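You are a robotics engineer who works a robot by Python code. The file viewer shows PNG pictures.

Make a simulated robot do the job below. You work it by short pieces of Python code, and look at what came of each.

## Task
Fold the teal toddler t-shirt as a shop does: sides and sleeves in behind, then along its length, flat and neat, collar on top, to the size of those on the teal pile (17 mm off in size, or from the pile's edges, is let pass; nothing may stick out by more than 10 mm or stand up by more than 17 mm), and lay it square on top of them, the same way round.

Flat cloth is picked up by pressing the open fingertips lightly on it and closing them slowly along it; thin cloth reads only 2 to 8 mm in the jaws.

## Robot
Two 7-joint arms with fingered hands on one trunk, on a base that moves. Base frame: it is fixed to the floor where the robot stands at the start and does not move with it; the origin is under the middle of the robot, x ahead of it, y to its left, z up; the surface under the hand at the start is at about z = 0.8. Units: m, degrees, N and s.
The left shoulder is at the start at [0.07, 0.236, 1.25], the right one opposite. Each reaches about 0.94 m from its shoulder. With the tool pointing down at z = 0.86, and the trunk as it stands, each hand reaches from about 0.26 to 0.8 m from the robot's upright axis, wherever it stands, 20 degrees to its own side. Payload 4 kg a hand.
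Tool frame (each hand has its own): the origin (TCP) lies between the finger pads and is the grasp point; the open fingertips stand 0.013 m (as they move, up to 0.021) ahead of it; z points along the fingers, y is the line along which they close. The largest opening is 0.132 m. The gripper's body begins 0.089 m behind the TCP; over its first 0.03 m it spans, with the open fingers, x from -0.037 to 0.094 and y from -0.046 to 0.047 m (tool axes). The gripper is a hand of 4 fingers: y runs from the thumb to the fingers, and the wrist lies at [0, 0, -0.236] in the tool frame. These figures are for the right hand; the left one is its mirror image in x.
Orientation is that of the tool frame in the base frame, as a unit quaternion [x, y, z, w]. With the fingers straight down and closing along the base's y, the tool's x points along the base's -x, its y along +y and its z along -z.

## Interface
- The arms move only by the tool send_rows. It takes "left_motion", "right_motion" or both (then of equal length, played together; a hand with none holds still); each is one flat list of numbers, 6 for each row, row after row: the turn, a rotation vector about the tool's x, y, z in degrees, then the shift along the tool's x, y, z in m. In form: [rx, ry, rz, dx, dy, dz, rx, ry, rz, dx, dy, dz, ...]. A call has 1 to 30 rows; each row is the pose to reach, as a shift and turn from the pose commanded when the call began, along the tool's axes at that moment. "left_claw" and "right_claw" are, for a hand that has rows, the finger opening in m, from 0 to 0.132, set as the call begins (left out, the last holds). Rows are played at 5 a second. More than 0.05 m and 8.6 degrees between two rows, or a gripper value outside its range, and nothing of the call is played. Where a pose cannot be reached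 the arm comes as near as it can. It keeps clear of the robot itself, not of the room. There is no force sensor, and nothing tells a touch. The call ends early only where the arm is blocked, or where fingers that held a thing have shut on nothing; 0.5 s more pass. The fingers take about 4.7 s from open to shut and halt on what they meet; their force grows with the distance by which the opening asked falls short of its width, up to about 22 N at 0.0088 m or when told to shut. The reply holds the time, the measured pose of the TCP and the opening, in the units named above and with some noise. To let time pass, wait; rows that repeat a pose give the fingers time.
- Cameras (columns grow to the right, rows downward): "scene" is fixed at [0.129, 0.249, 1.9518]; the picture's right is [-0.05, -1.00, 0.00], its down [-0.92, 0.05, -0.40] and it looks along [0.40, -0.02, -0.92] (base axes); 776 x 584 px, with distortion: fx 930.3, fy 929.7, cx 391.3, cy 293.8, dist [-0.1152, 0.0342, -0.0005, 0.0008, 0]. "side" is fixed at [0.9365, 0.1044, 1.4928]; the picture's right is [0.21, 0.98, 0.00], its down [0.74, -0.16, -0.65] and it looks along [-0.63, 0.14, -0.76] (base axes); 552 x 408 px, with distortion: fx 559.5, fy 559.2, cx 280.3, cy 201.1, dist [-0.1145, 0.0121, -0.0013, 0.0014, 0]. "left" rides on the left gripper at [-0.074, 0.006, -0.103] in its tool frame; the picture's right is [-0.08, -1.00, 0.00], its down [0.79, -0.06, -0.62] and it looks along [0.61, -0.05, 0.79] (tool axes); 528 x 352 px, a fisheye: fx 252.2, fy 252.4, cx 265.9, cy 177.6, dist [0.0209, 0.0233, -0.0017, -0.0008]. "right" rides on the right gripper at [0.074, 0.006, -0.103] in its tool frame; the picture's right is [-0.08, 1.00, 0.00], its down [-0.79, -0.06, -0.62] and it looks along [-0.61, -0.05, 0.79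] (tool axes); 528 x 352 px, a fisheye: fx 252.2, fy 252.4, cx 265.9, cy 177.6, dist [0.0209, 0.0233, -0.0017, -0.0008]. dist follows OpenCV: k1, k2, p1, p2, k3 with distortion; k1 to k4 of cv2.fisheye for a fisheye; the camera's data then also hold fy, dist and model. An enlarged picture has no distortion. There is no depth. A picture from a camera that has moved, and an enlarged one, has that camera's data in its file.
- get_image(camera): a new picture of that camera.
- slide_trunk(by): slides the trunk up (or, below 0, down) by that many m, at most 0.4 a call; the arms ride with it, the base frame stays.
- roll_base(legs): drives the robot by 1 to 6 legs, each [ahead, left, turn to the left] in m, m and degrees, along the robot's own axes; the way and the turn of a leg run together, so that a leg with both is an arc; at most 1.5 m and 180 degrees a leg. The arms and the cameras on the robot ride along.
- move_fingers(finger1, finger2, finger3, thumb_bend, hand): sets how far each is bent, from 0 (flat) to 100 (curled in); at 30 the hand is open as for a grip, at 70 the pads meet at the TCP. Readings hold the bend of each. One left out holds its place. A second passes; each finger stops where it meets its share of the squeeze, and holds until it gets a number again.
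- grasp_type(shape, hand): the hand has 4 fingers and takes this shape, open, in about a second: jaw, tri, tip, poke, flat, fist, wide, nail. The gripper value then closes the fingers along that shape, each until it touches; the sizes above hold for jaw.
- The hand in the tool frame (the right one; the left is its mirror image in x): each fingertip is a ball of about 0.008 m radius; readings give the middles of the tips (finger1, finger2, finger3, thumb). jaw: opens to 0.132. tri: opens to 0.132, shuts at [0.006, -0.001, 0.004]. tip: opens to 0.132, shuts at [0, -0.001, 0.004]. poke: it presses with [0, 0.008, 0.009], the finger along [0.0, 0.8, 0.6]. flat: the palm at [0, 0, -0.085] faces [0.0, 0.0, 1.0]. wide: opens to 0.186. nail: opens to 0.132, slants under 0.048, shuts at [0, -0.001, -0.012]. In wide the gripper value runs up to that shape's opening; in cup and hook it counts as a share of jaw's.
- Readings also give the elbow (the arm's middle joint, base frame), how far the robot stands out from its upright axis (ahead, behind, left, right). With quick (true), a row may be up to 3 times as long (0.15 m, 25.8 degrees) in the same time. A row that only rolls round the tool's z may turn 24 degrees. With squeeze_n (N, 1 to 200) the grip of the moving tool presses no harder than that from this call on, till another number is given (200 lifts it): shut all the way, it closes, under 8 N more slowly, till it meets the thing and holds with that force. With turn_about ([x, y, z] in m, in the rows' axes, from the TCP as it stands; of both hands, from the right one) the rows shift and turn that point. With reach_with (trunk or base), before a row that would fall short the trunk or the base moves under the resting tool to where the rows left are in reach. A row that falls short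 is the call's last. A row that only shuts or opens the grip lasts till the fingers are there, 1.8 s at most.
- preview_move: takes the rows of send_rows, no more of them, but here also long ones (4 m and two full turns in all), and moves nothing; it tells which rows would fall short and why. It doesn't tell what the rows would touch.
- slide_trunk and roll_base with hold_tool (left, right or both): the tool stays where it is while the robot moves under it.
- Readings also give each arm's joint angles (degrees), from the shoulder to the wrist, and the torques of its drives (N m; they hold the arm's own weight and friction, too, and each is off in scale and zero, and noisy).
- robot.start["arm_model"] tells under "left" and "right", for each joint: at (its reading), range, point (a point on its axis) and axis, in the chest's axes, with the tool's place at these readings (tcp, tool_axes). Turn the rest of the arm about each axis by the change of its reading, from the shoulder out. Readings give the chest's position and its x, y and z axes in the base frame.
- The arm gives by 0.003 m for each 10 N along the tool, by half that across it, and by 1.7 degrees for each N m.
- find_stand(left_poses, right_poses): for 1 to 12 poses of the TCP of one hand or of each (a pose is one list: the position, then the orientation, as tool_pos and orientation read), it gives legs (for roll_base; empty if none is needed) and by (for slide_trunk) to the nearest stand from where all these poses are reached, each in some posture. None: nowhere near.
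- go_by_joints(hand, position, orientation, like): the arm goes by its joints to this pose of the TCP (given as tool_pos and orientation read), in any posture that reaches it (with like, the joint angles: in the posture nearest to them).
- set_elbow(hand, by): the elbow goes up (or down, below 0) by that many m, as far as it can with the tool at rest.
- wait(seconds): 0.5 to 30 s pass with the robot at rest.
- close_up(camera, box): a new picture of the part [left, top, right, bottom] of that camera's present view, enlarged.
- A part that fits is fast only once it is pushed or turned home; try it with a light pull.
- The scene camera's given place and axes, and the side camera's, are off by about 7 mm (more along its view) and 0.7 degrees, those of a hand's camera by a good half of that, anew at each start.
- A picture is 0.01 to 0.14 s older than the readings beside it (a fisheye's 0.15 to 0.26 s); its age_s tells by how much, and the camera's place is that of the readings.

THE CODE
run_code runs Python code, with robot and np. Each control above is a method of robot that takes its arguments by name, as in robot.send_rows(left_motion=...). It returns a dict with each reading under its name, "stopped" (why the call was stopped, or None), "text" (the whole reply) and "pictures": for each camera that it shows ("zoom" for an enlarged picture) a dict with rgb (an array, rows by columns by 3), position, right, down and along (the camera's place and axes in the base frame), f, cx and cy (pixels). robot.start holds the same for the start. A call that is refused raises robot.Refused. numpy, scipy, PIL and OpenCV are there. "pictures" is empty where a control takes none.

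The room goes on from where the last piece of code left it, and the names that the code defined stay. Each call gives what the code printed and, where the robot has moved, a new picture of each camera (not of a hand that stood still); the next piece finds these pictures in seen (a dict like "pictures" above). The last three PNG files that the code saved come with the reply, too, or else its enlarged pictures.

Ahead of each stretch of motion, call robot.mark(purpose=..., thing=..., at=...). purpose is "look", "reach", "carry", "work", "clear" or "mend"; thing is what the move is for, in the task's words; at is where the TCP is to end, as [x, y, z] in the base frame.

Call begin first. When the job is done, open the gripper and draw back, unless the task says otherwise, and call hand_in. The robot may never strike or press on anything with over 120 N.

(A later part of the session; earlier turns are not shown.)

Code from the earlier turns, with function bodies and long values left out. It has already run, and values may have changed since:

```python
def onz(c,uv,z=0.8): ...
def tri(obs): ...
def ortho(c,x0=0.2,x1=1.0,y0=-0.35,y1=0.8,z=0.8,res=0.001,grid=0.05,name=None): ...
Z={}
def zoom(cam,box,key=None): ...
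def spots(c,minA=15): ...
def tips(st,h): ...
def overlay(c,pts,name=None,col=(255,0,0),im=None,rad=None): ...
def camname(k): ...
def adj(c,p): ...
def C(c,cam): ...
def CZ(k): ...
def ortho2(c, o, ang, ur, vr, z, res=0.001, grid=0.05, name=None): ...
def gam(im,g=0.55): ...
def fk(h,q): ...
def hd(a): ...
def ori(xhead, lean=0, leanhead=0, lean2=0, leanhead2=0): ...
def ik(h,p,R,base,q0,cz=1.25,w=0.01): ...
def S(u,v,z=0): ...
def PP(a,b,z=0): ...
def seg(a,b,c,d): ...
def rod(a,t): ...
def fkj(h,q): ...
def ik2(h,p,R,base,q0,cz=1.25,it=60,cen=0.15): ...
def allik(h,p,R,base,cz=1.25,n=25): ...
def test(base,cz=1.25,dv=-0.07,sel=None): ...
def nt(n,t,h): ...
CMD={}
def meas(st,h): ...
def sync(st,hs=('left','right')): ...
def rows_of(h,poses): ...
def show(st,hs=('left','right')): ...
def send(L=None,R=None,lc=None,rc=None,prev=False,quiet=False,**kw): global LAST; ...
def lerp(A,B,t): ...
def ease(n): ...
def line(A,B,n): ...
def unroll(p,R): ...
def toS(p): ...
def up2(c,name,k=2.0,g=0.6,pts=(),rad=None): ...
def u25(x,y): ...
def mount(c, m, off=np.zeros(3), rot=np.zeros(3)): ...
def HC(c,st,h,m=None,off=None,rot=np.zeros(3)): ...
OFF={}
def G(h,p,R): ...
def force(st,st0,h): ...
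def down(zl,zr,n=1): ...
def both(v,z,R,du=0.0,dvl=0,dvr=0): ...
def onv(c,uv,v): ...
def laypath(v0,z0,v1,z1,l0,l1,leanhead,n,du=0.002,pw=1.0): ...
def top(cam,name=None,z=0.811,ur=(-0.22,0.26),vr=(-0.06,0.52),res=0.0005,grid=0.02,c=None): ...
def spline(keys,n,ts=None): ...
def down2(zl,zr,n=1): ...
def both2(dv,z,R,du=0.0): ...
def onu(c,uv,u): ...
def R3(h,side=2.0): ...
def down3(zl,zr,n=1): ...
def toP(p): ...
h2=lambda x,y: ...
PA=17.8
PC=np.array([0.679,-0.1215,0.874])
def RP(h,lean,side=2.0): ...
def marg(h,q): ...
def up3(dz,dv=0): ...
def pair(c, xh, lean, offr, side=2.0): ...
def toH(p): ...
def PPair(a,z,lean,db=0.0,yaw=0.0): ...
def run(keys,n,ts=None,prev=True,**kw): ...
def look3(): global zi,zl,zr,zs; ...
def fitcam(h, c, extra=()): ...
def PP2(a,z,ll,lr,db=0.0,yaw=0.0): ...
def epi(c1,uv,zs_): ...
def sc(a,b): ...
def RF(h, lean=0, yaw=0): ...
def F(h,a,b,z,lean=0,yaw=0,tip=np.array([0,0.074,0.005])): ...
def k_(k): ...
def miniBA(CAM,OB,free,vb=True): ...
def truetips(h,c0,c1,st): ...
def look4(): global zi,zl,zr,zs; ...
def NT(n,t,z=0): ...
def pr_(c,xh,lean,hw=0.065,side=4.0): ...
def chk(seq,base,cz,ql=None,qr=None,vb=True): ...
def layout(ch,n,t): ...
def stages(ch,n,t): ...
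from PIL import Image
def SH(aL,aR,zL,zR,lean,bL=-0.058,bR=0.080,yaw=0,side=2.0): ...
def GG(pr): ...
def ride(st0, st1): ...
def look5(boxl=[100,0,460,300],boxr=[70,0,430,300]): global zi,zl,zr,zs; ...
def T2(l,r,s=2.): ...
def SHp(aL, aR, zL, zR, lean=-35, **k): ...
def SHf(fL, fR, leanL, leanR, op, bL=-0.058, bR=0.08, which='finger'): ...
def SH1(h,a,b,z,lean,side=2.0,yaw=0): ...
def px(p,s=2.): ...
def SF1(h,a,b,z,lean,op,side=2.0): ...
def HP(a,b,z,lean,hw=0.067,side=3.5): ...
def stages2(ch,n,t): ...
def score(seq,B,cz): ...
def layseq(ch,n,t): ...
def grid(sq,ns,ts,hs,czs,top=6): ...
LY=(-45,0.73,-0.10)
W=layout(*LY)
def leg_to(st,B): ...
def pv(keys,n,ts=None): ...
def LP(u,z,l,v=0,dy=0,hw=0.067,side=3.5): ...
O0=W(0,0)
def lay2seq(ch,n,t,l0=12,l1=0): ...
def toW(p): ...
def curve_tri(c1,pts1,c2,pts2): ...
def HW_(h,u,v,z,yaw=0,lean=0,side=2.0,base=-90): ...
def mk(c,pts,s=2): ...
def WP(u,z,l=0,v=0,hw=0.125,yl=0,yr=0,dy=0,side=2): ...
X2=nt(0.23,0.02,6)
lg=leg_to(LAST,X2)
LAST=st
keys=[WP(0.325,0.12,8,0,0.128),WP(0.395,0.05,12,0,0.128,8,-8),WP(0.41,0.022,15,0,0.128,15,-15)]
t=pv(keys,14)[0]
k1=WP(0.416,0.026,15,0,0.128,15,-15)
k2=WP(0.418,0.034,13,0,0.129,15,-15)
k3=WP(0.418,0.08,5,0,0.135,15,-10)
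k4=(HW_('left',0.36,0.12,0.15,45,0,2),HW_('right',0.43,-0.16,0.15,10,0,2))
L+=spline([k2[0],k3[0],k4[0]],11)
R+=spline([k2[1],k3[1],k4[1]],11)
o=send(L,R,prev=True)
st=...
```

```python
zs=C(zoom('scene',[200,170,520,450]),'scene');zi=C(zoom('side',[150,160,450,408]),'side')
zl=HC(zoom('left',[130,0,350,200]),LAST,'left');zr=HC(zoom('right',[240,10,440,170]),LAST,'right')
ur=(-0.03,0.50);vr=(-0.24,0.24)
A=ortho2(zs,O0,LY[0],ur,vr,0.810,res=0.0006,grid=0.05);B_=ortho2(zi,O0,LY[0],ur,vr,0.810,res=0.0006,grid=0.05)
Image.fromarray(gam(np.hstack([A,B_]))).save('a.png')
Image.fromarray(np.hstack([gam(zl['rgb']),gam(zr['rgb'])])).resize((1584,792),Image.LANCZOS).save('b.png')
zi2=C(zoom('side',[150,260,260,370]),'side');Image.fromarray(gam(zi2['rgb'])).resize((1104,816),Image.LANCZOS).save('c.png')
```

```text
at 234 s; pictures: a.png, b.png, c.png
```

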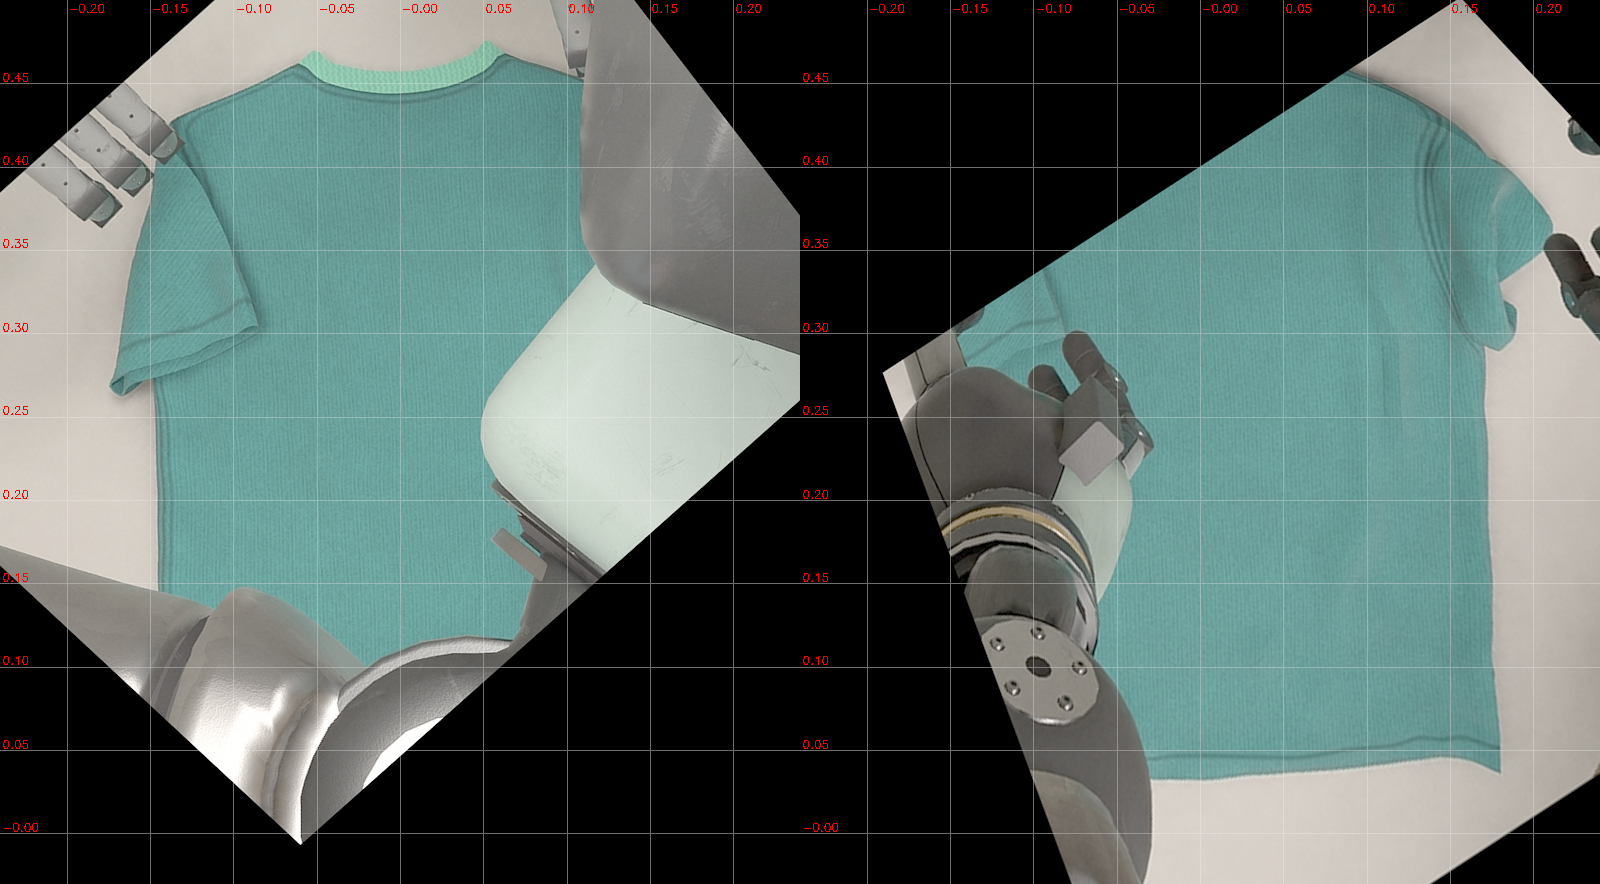

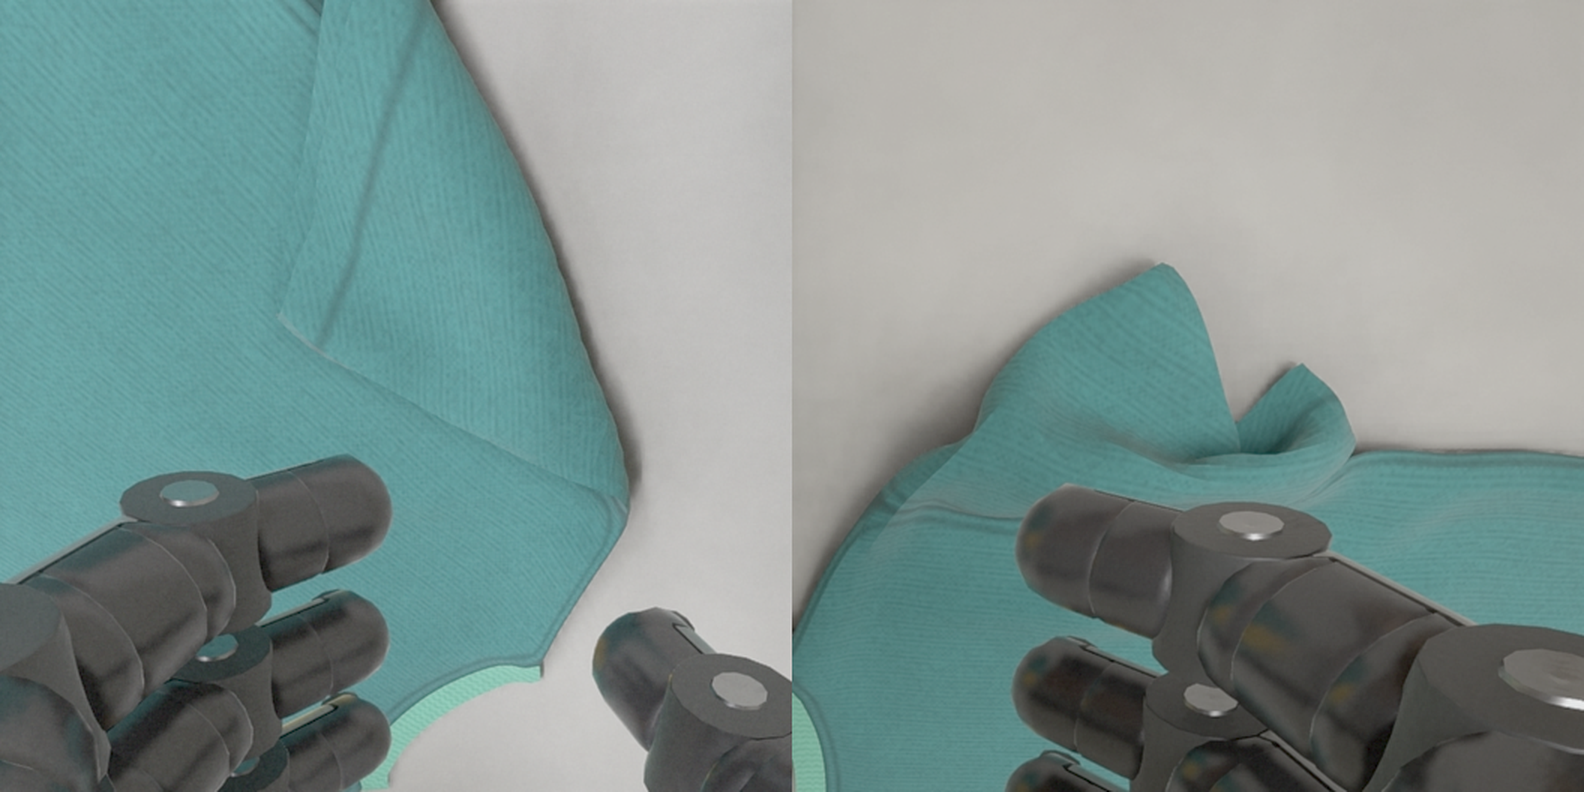

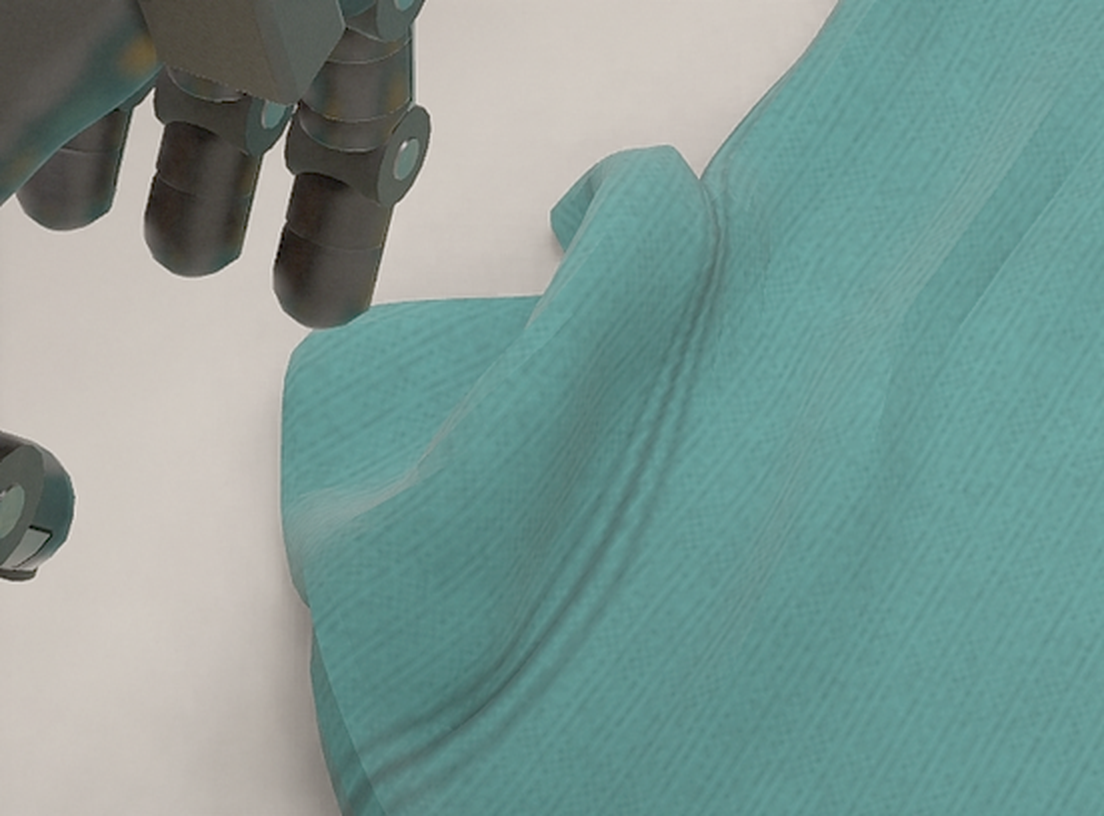

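```python
def FP(a,b,z,yaw=0,lean=0):
    xh=PA-90+yaw;R=ori(xh,lean,xh+90);return G('right',PP(a,b,z)-R.apply([0,0.074,0.005]),R)
def RV(op,zf,zt,F0=(0.312,0.068),yaw=80):
    # left hand: middle fingertip stays at F0 (u,v); heights are those of the tips' middles
    d=op+0.018;lean=-np.degrees(np.arcsin((zt-zf-0.001)/d));xh=LY[0]-90+yaw;R=ori(xh,lean,xh+90)
    return G('left',W(F0[0],F0[1],zf)-R.apply([0,op/2+0.008,0.005]),R)
kl=[HW_('left',0.33,0.10,0.10,70,0,0),RV(0.02,0.045,0.048)];kr=[FP(0.05,-0.04,0.085),FP(0.158,0.015,0.045)]
Lr=spline([CMD['left']]+kl,20);Rr=spline([CMD['right']]+kr,20)
o=send(Lr,Rr,prev=True)
chk([('',(RV(0.02,0.011,0.014),FP(0.15,0.015,-0.037))),('',(RV(0.12,0.011,0.014),FP(0.12,0.025,-0.037)))],LAST['robot x, y, heading'],1.33,np.array(LAST['left_joint angles']),np.array(LAST['right_joint angles']))
```

```text
every row is in reach
left fingertips at the last pose, as now bent (base frame): [[0.658, 0.287, 0.849], [0.671, 0.268, 0.85], [0.684, 0.249, 0.85], [0.714, 0.298, 0.854]]
right fingertips at the last pose, as now bent (base frame): [[0.892, -0.094, 0.921], [0.885, -0.072, 0.922], [0.878, -0.05, 0.922], [0.935, -0.056, 0.923]]
           [  84.   26. -119.   94.  -59.  -10.    7.] [  83.   11. -124.   40.  -61.   21.  -65.] err 0 0 marg 23 clr 0.403
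           [  85.   26. -119.   84.  -58.   -2.   -2.] [  85.   20. -122.   55.  -60.   15.  -61.] err 0 0 marg 24 clr 0.422
at 234 s; pictures: scene, side
```

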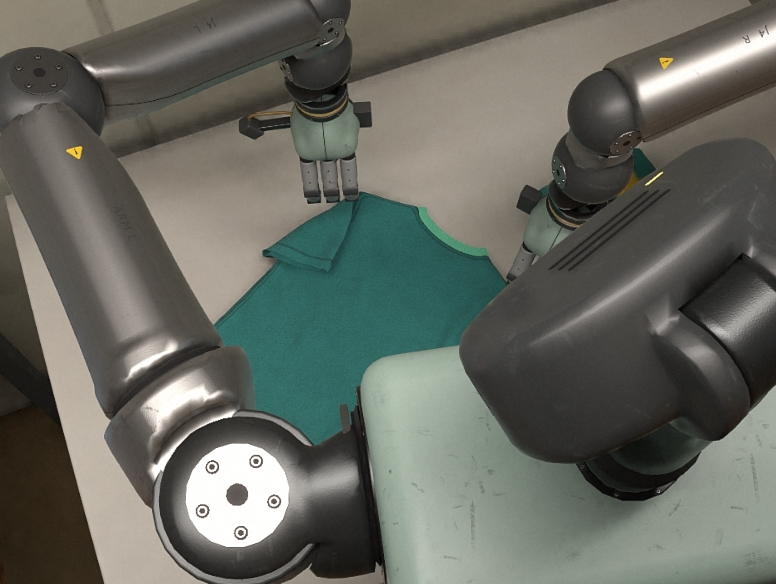

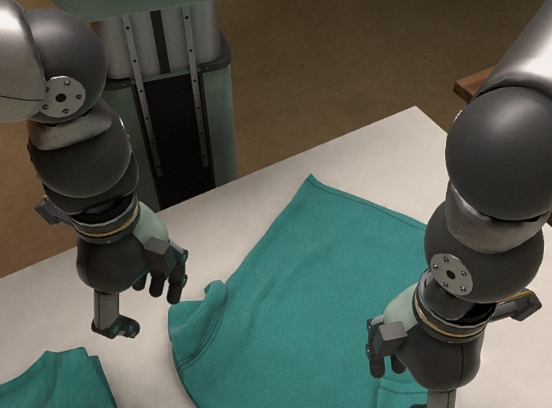

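```python
robot.mark(purpose='mend',thing='far sleeve of the t-shirt, and the teal pile',at=[float(x) for x in kl[-1][0]])
st=send(Lr,Rr,lc=0.02,rc=0.132)
zl=HC(zoom('left',[150,20,390,260]),LAST,'left');zr=HC(zoom('right',[280,0,528,330]),LAST,'right')
ortho2(zl,O0,LY[0],(0.24,0.42),(-0.2,-0.02),0.811,res=0.00025,grid=0.02,name='a.png')
ortho2(zr,PC,PA,(-0.05,0.19),(-0.12,0.12),0.866,res=0.0003,grid=0.02,name='b.png')
print(np.round([toW(p+OFF['left']) for p in tips(st,'left')],4));print(np.round([toP(p+OFF['right']) for p in tips(st,'right')],4))
```

```text
t 238.4 stopped None
left [0.6911 0.282  0.8561] err mm [ 1.2 -2.4  0.4] deg [-0.1 -0.1 -0. ] open 0.0195 q [83.8, 29.3, -110.8, 99.0, -67.4, -12.3, 8.2] 
    tq [15.93, 0.44, 6.35, 0.69, -0.01, 0.05, -0.1] bend [64.0, 64.0, 64.0, 64.0] tipz [0.0051 0.0064 0.0052 0.0044]
right [ 0.9086 -0.0643  0.9271] err mm [ 0.4 -1.8 -1.1] deg [ 0.1  0.2 -0.1] open 0.1321 q [95.1, 15.8, -126.6, 53.9, -62.8, 24.0, -59.6] 
    tq [24.31, 1.27, 5.72, -2.33, 0.35, -0.01, 0.06] bend [30.0, 30.0, 30.0, 28.0] tipz [0.0054 0.0049 0.0049 0.0039]
[[0.292  0.071  0.0452]
 [0.3148 0.0673 0.044 ]
 [0.3372 0.0626 0.0452]
 [0.3211 0.1043 0.048 ]]
[[ 0.1578  0.0397  0.0436]
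 [ 0.1574  0.0163  0.0442]
 [ 0.158  -0.0063  0.0443]
 [ 0.3082  0.0173  0.0448]]
at 238 s; pictures: scene, right, left, side, a.png, b.png
```

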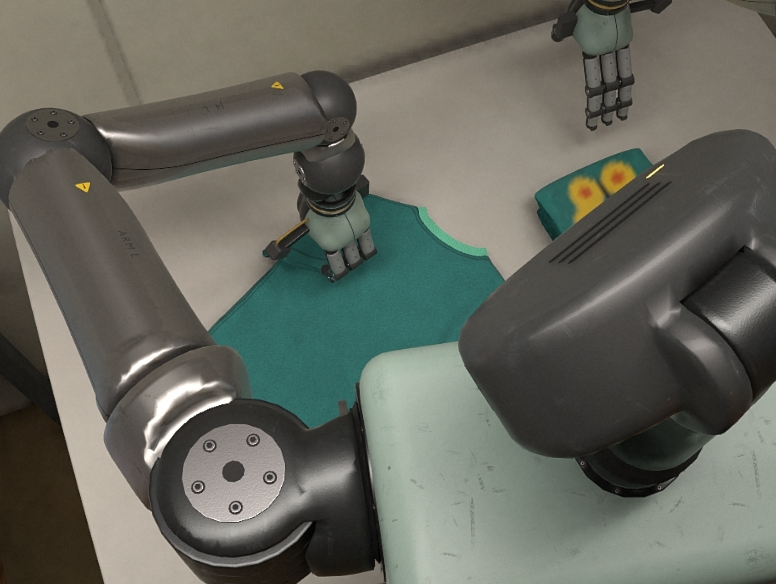

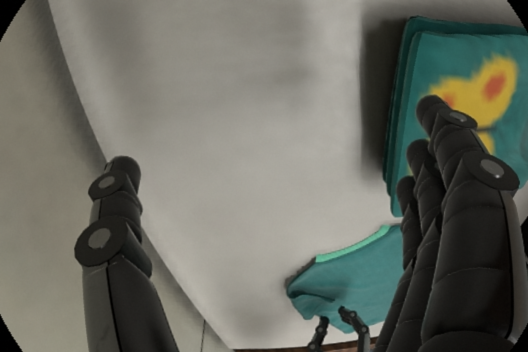

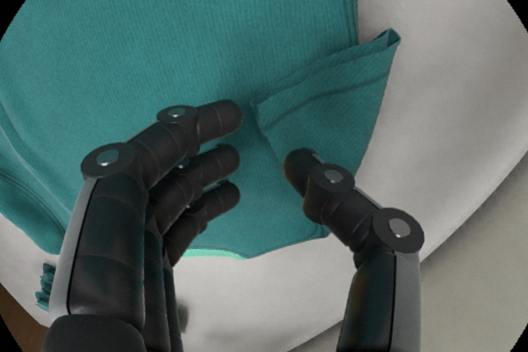

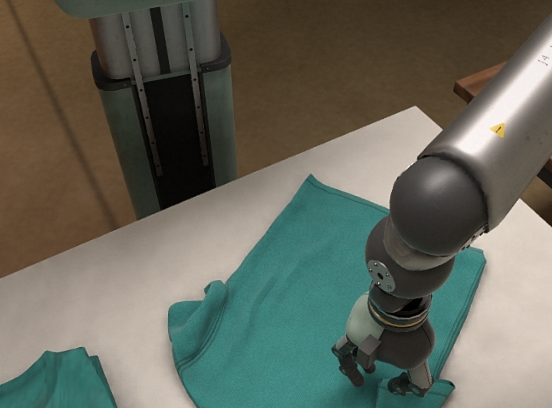

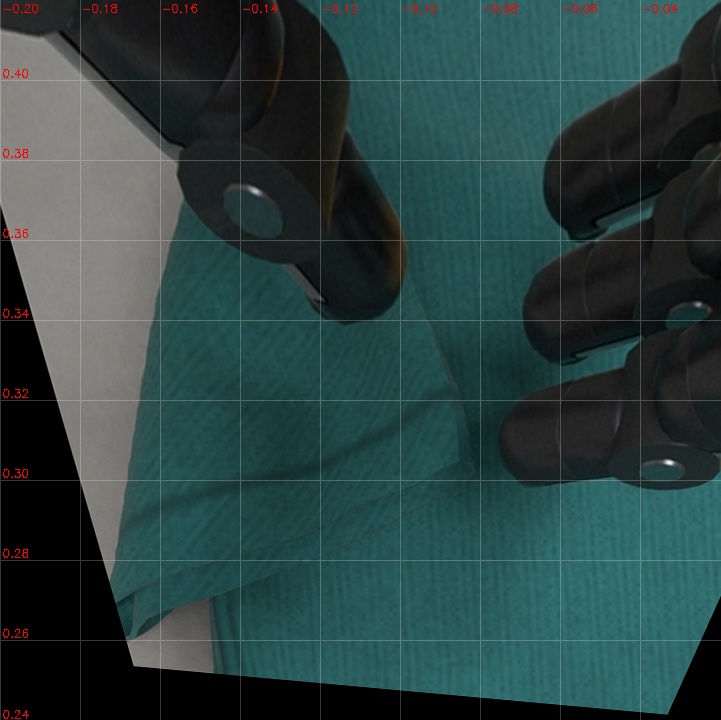

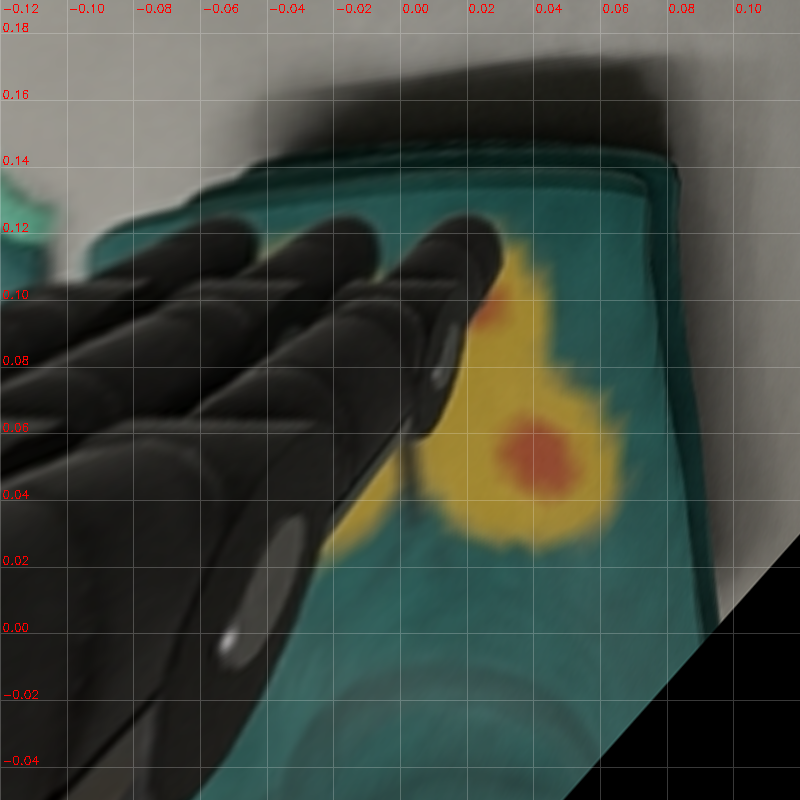

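```python
Lr=line(CMD['left'],RV(0.02,0.0115,0.0145,F0=(0.309,0.069)),8);Rr=line(CMD['right'],FP(0.153,0.014,-0.034),8)
st=send(Lr,Rr)
zl=HC(zoom('left',[190,70,350,230]),LAST,'left');zi=C(zoom('side',[340,330,470,408]),'side')
Image.fromarray(gam(zl['rgb'])).resize((800,800),Image.LANCZOS).save('a.png');Image.fromarray(gam(zi['rgb'])).save('b.png')
zr=HC(zoom('right',[350,0,528,240]),LAST,'right');Image.fromarray(gam(zr['rgb'])).resize((800,800),Image.LANCZOS).save('c.png')
print(np.round([toW(p+OFF['left']) for p in tips(st,'left')],4));print(np.round([toP(p+OFF['right']) for p in tips(st,'right')],4))
```

```text
t 240.9 stopped None
left [0.6899 0.2846 0.8224] err mm [ 1.4 -2.6  0.2] deg [-0.1 -0.1 -0. ] open 0.0195 q [80.3, 28.6, -112.2, 95.5, -64.0, -14.2, 5.4] 
    tq [15.65, 0.73, 6.16, 0.98, 0.05, -0.05, -0.06] bend [64.0, 64.0, 64.0, 64.0] tipz [0.0051 0.0064 0.0052 0.0044]
right [ 0.9036 -0.065   0.8479] err mm [ 0.4 -2.  -1.3] deg [ 0.1  0.1 -0.1] open 0.1321 q [85.3, 13.2, -125.3, 45.3, -59.0, 21.0, -62.5] 
    tq [24.31, 1.47, 4.99, -2.05, 0.37, -0.01, 0.03] bend [30.0, 30.0, 30.0, 28.0] tipz [0.0054 0.0049 0.0049 0.0039]
[[0.2893 0.072  0.0115]
 [0.3121 0.0683 0.0103]
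 [0.3345 0.0636 0.0115]
 [0.3184 0.1053 0.0143]]
[[ 0.1528  0.0388 -0.0356]
 [ 0.1524  0.0154 -0.0351]
 [ 0.1531 -0.0072 -0.0351]
 [ 0.3032  0.0165 -0.0343]]
at 241 s; pictures: scene, right, left, side, a.png, b.png, c.png
```

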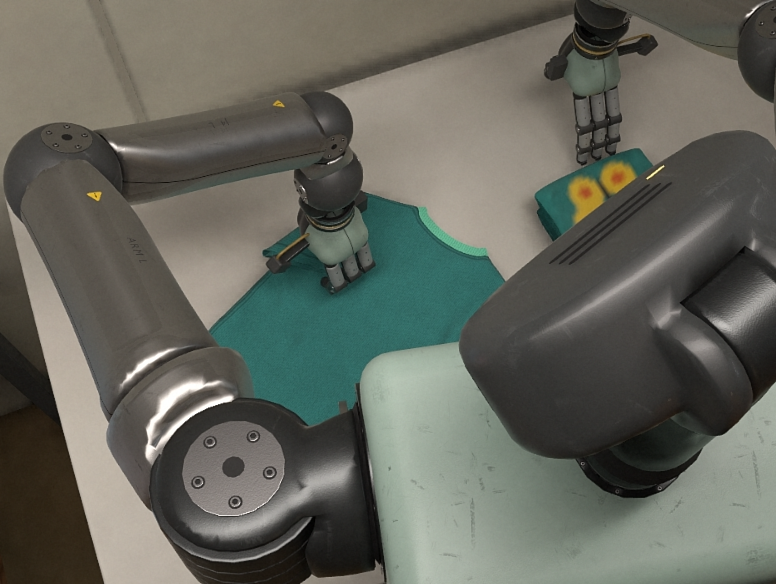

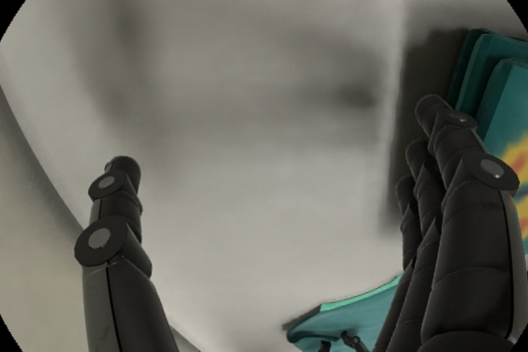

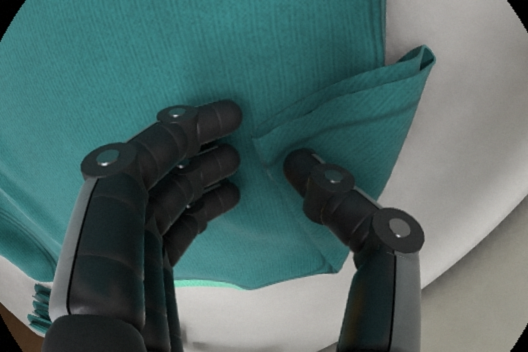

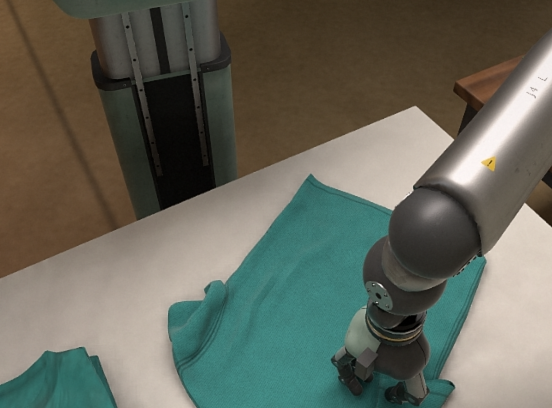

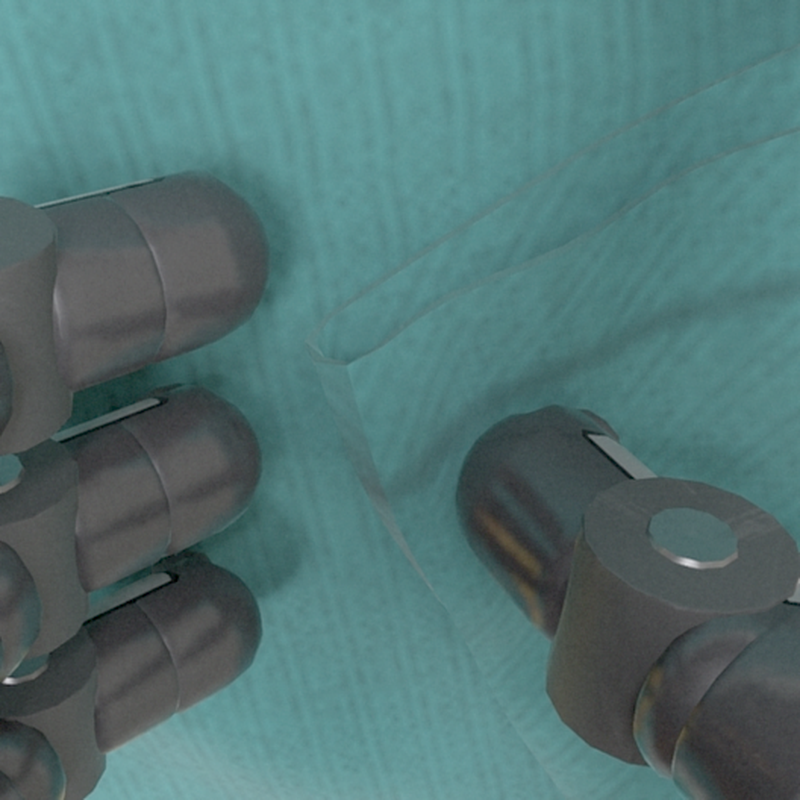

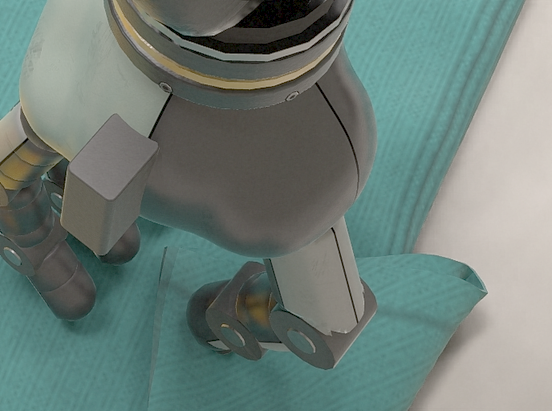

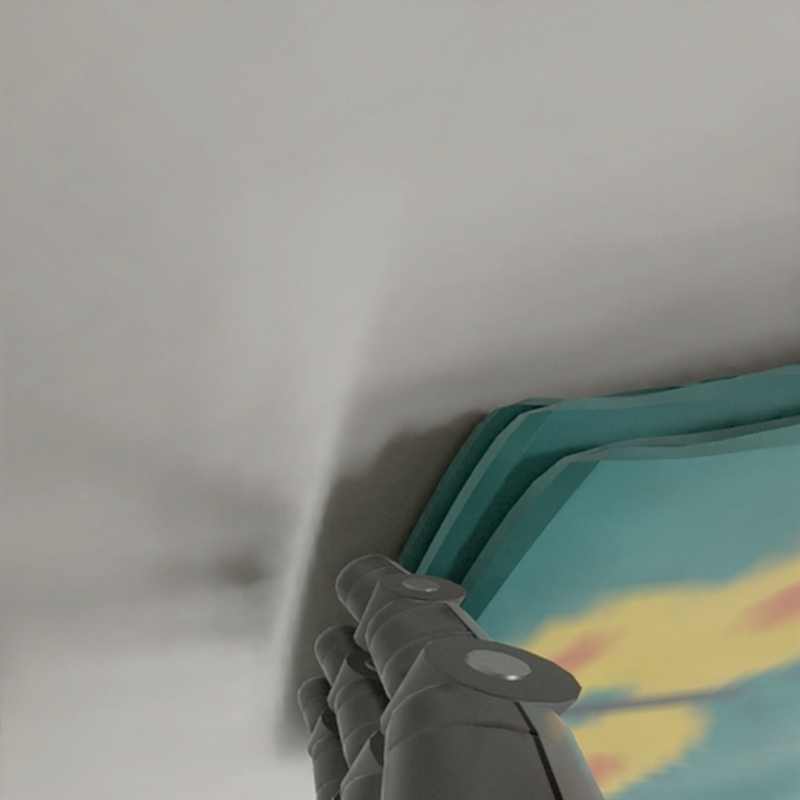

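```python
kL=RV(0.02,0.0092,0.0118,F0=(0.309,0.069))
Rr=spline([CMD['right'],FP(0.142,0.014,-0.034),FP(0.124,0.024,-0.034)],10);Lr=line(CMD['left'],kL,4)+[kL]*6
robot.mark(purpose='mend',thing='teal pile',at=[float(x) for x in Rr[-1][0]])
st=send(Lr,Rr)
zs=C(zoom('scene',[510,110,710,260]),'scene');ortho2(zs,PC,PA,(-0.05,0.17),(-0.15,0.15),0.870,res=0.0004,grid=0.02,name='c.png')
zi=C(zoom('side',[0,330,130,408]),'side');Image.fromarray(gam(zi['rgb'])).save('b.png')
zr=HC(zoom('right',[350,0,528,240]),LAST,'right');Image.fromarray(gam(zr['rgb'])).resize((800,800),Image.LANCZOS).save('a.png')
```

```text
t 243.3 stopped None
left [0.6899 0.2849 0.8205] err mm [ 1.4 -2.4  0.8] deg [ 0.3 -0.  -0. ] open 0.0195 q [80.2, 28.3, -112.2, 94.8, -64.2, -13.5, 5.0] 
    tq [15.43, 0.07, 6.0, 0.77, 0.05, -0.04, -0.08] bend [64.0, 64.0, 64.0, 64.0] tipz [0.0051 0.0064 0.0052 0.0044]
right [ 0.8792 -0.0837  0.8479] err mm [ 0.6 -2.3 -1.3] deg [ 0.2  0.  -0.2] open 0.1321 q [86.9, 20.6, -122.9, 57.6, -58.7, 14.8, -59.8] 
    tq [23.14, 1.38, 5.6, -1.42, 0.16, 0.16, -0.04] bend [30.0, 30.0, 30.0, 28.0] tipz [0.0054 0.0056 0.0049 0.0039]
at 243 s; pictures: scene, right, side, c.png, b.png, a.png
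```

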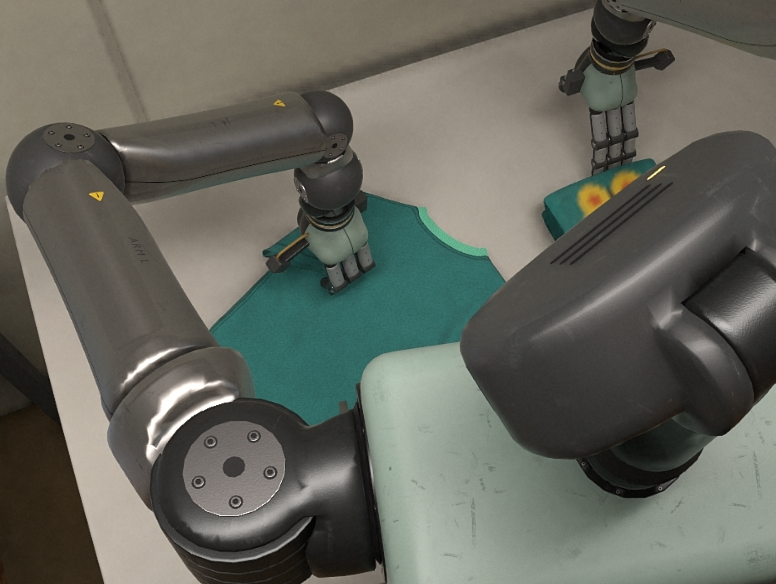

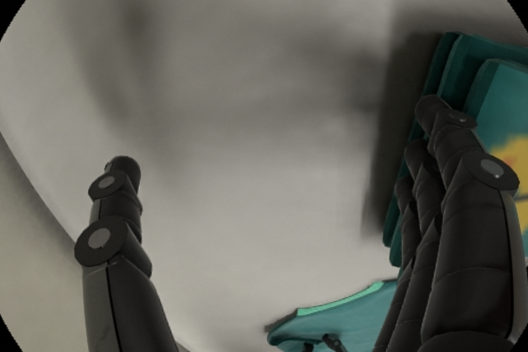

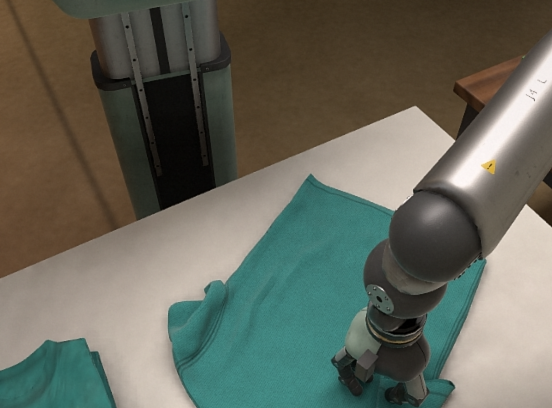

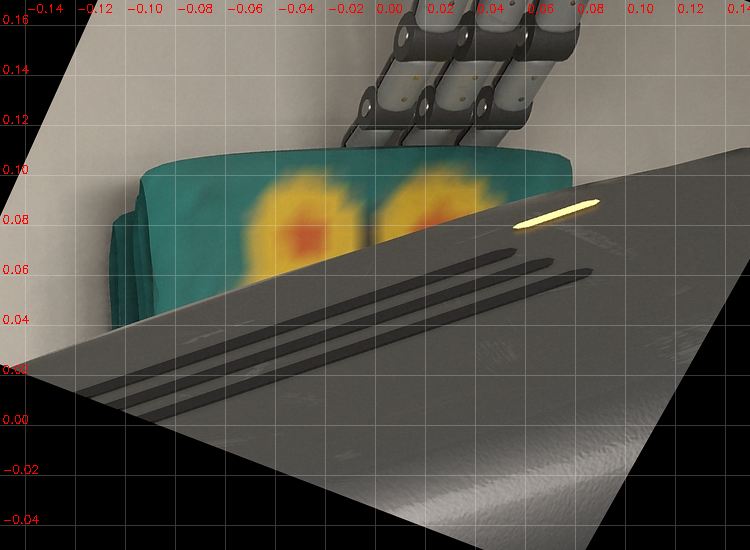

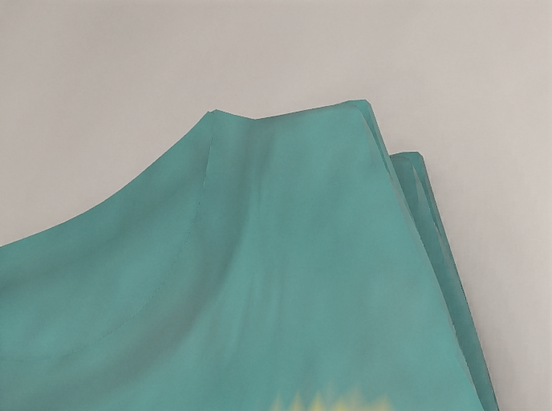

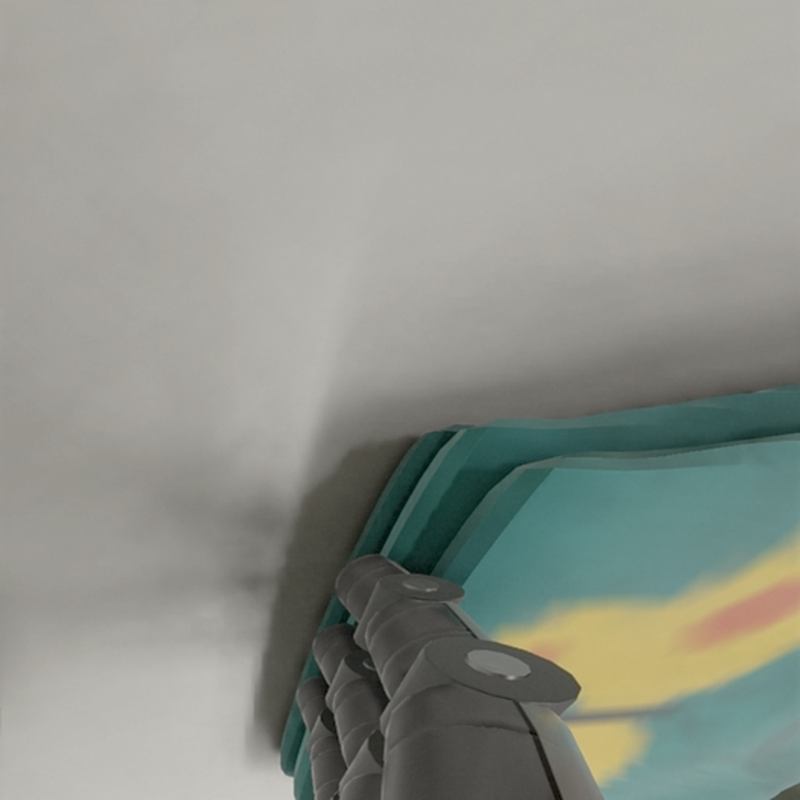

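```python
Lr=[]
for i in range(1,20):
    op=min(0.12,0.0195+0.028*(0.2*i+0.12));Lr.append(RV(op,0.0090,0.0113,F0=(0.309,0.069)))
Rr=spline([CMD['right'],FP(0.142,0.022,-0.028),FP(0.15,0.0,0.03,-3),FP(0.13,-0.03,0.08,-8)],19)
o=send(Lr,Rr,prev=True)
if 'every row' in o['text']:
    robot.mark(purpose='work',thing='far sleeve of the t-shirt',at=[float(x) for x in Lr[-1][0]])
    st=send(Lr,Rr,lc=0.12)
    zl=HC(zoom('left',[100,0,500,300]),LAST,'left');Image.fromarray(gam(zl['rgb'])).resize((1056,1056),Image.LANCZOS).save('a.png')
    print(np.round([toW(p+OFF['left']) for p in tips(st,'left')],4))
```

```text
every row is in reach
left fingertips at the last pose, as now bent (base frame): [[0.703, 0.322, 0.815], [0.716, 0.303, 0.814], [0.73, 0.285, 0.815], [0.748, 0.325, 0.816]]
right fingertips at the last pose, as now bent (base frame): [[0.802, -0.075, 0.957], [0.798, -0.053, 0.956], [0.794, -0.03, 0.957], [0.946, -0.027, 0.958]]
t 247.4 stopped None
left [0.7311 0.3136 0.8198] err mm [ 1.5 -2.5  0.4] deg [ 0.   0.1 -0. ] open 0.1193 q [80.6, 28.3, -111.8, 84.4, -63.0, -6.5, -4.3] 
    tq [16.78, -0.24, 6.09, -0.09, 0.0, -0.01, -0.06] bend [33.0, 34.0, 34.0, 34.0] tipz [0.0057 0.0046 0.0042 0.0034]
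right [ 0.8712 -0.0402  0.9631] err mm [ 0.9 -2.  -0.1] deg [ 0.1 -0.1  0.2] open 0.1321 q [97.3, 21.8, -115.7, 68.1, -70.7, 14.6, -46.9] 
    tq [22.68, 0.46, 7.05, -1.63, 0.18, 0.18, 0.0] bend [30.0, 30.0, 30.0, 28.0] tipz [0.0054 0.0045 0.0049 0.0039]
[[0.2887 0.0721 0.0088]
 [0.3117 0.0679 0.0099]
 [0.3337 0.0646 0.0102]
 [0.3361 0.2041 0.0122]]
at 247 s; pictures: scene, right, left, side, a.png
```

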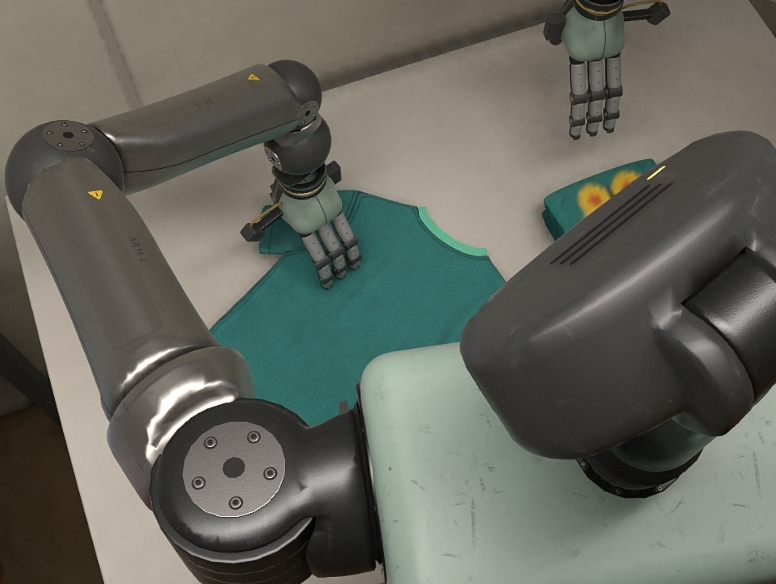

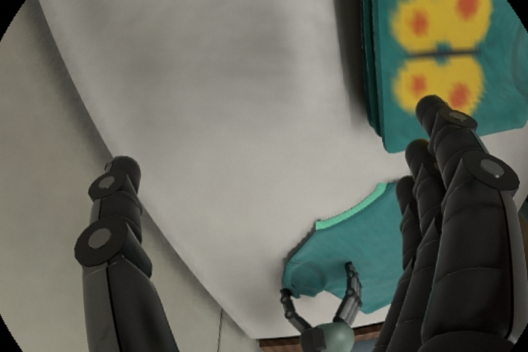

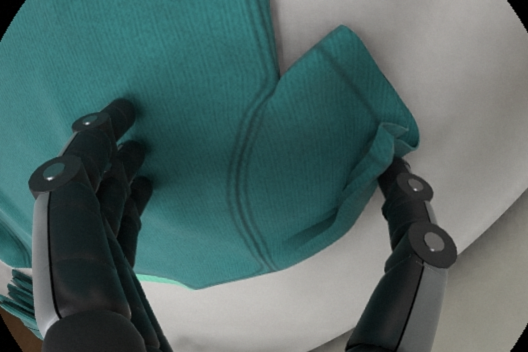

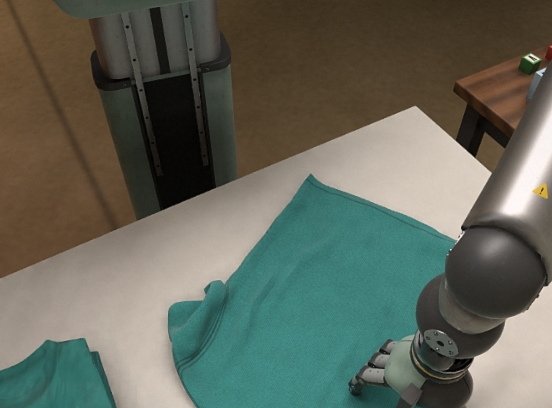

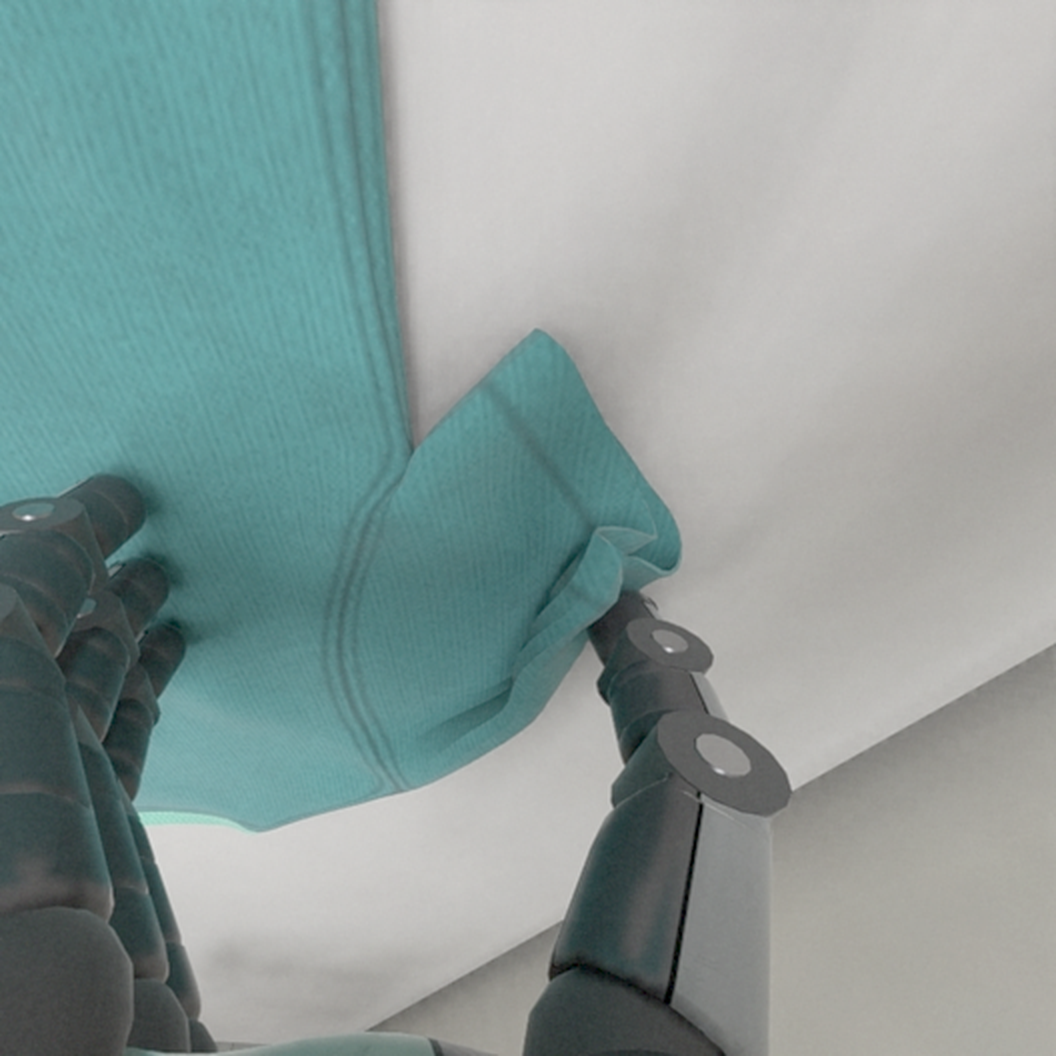

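```python
p,Rm=CMD['left'];d=hd(LY[0]+80)
keys=[(p+0.012*d+[0,0,0.008],Rm),(p+0.05*d+[0,0,0.03],Rm),HW_('left',0.30,0.20,0.12,70,0,0)]
Lr=spline([CMD['left']]+keys,11)
robot.mark(purpose='clear',thing='far sleeve of the t-shirt',at=[float(x) for x in Lr[-1][0]])
st=send(Lr,None,lc=0.03)
zl=HC(zoom('left',[100,0,430,260]),LAST,'left');ortho2(zl,O0,LY[0],(0.20,0.48),(-0.3,-0.02),0.808,res=0.00035,grid=0.02,name='a.png')
```

```text
t 250.1 stopped None
left [0.7614 0.3738 0.925 ] err mm [ 1.2 -2.3  0.2] deg [ 0.  -0.2  0.2] open 0.0295 q [93.1, 35.1, -111.6, 86.8, -70.1, 3.2, -18.6] 
    tq [16.99, -0.73, 6.38, -1.28, -0.01, 0.13, -0.13] bend [62.0, 62.0, 62.0, 61.0] tipz [0.0046 0.0053 0.0051 0.0026]
right [ 0.8706 -0.0405  0.9629] err mm [ 0.3 -2.3 -0.3] deg [0.2 0.  0.2] open 0.1321 q [97.3, 21.9, -115.7, 68.3, -70.7, 14.6, -46.9] 
    tq [22.63, 0.19, 7.1, -1.48, 0.27, 0.11, 0.0] bend [30.0, 30.0, 30.0, 28.0] tipz [0.0054 0.0045 0.0049 0.0039]
at 250 s; pictures: scene, left, side, a.png
```

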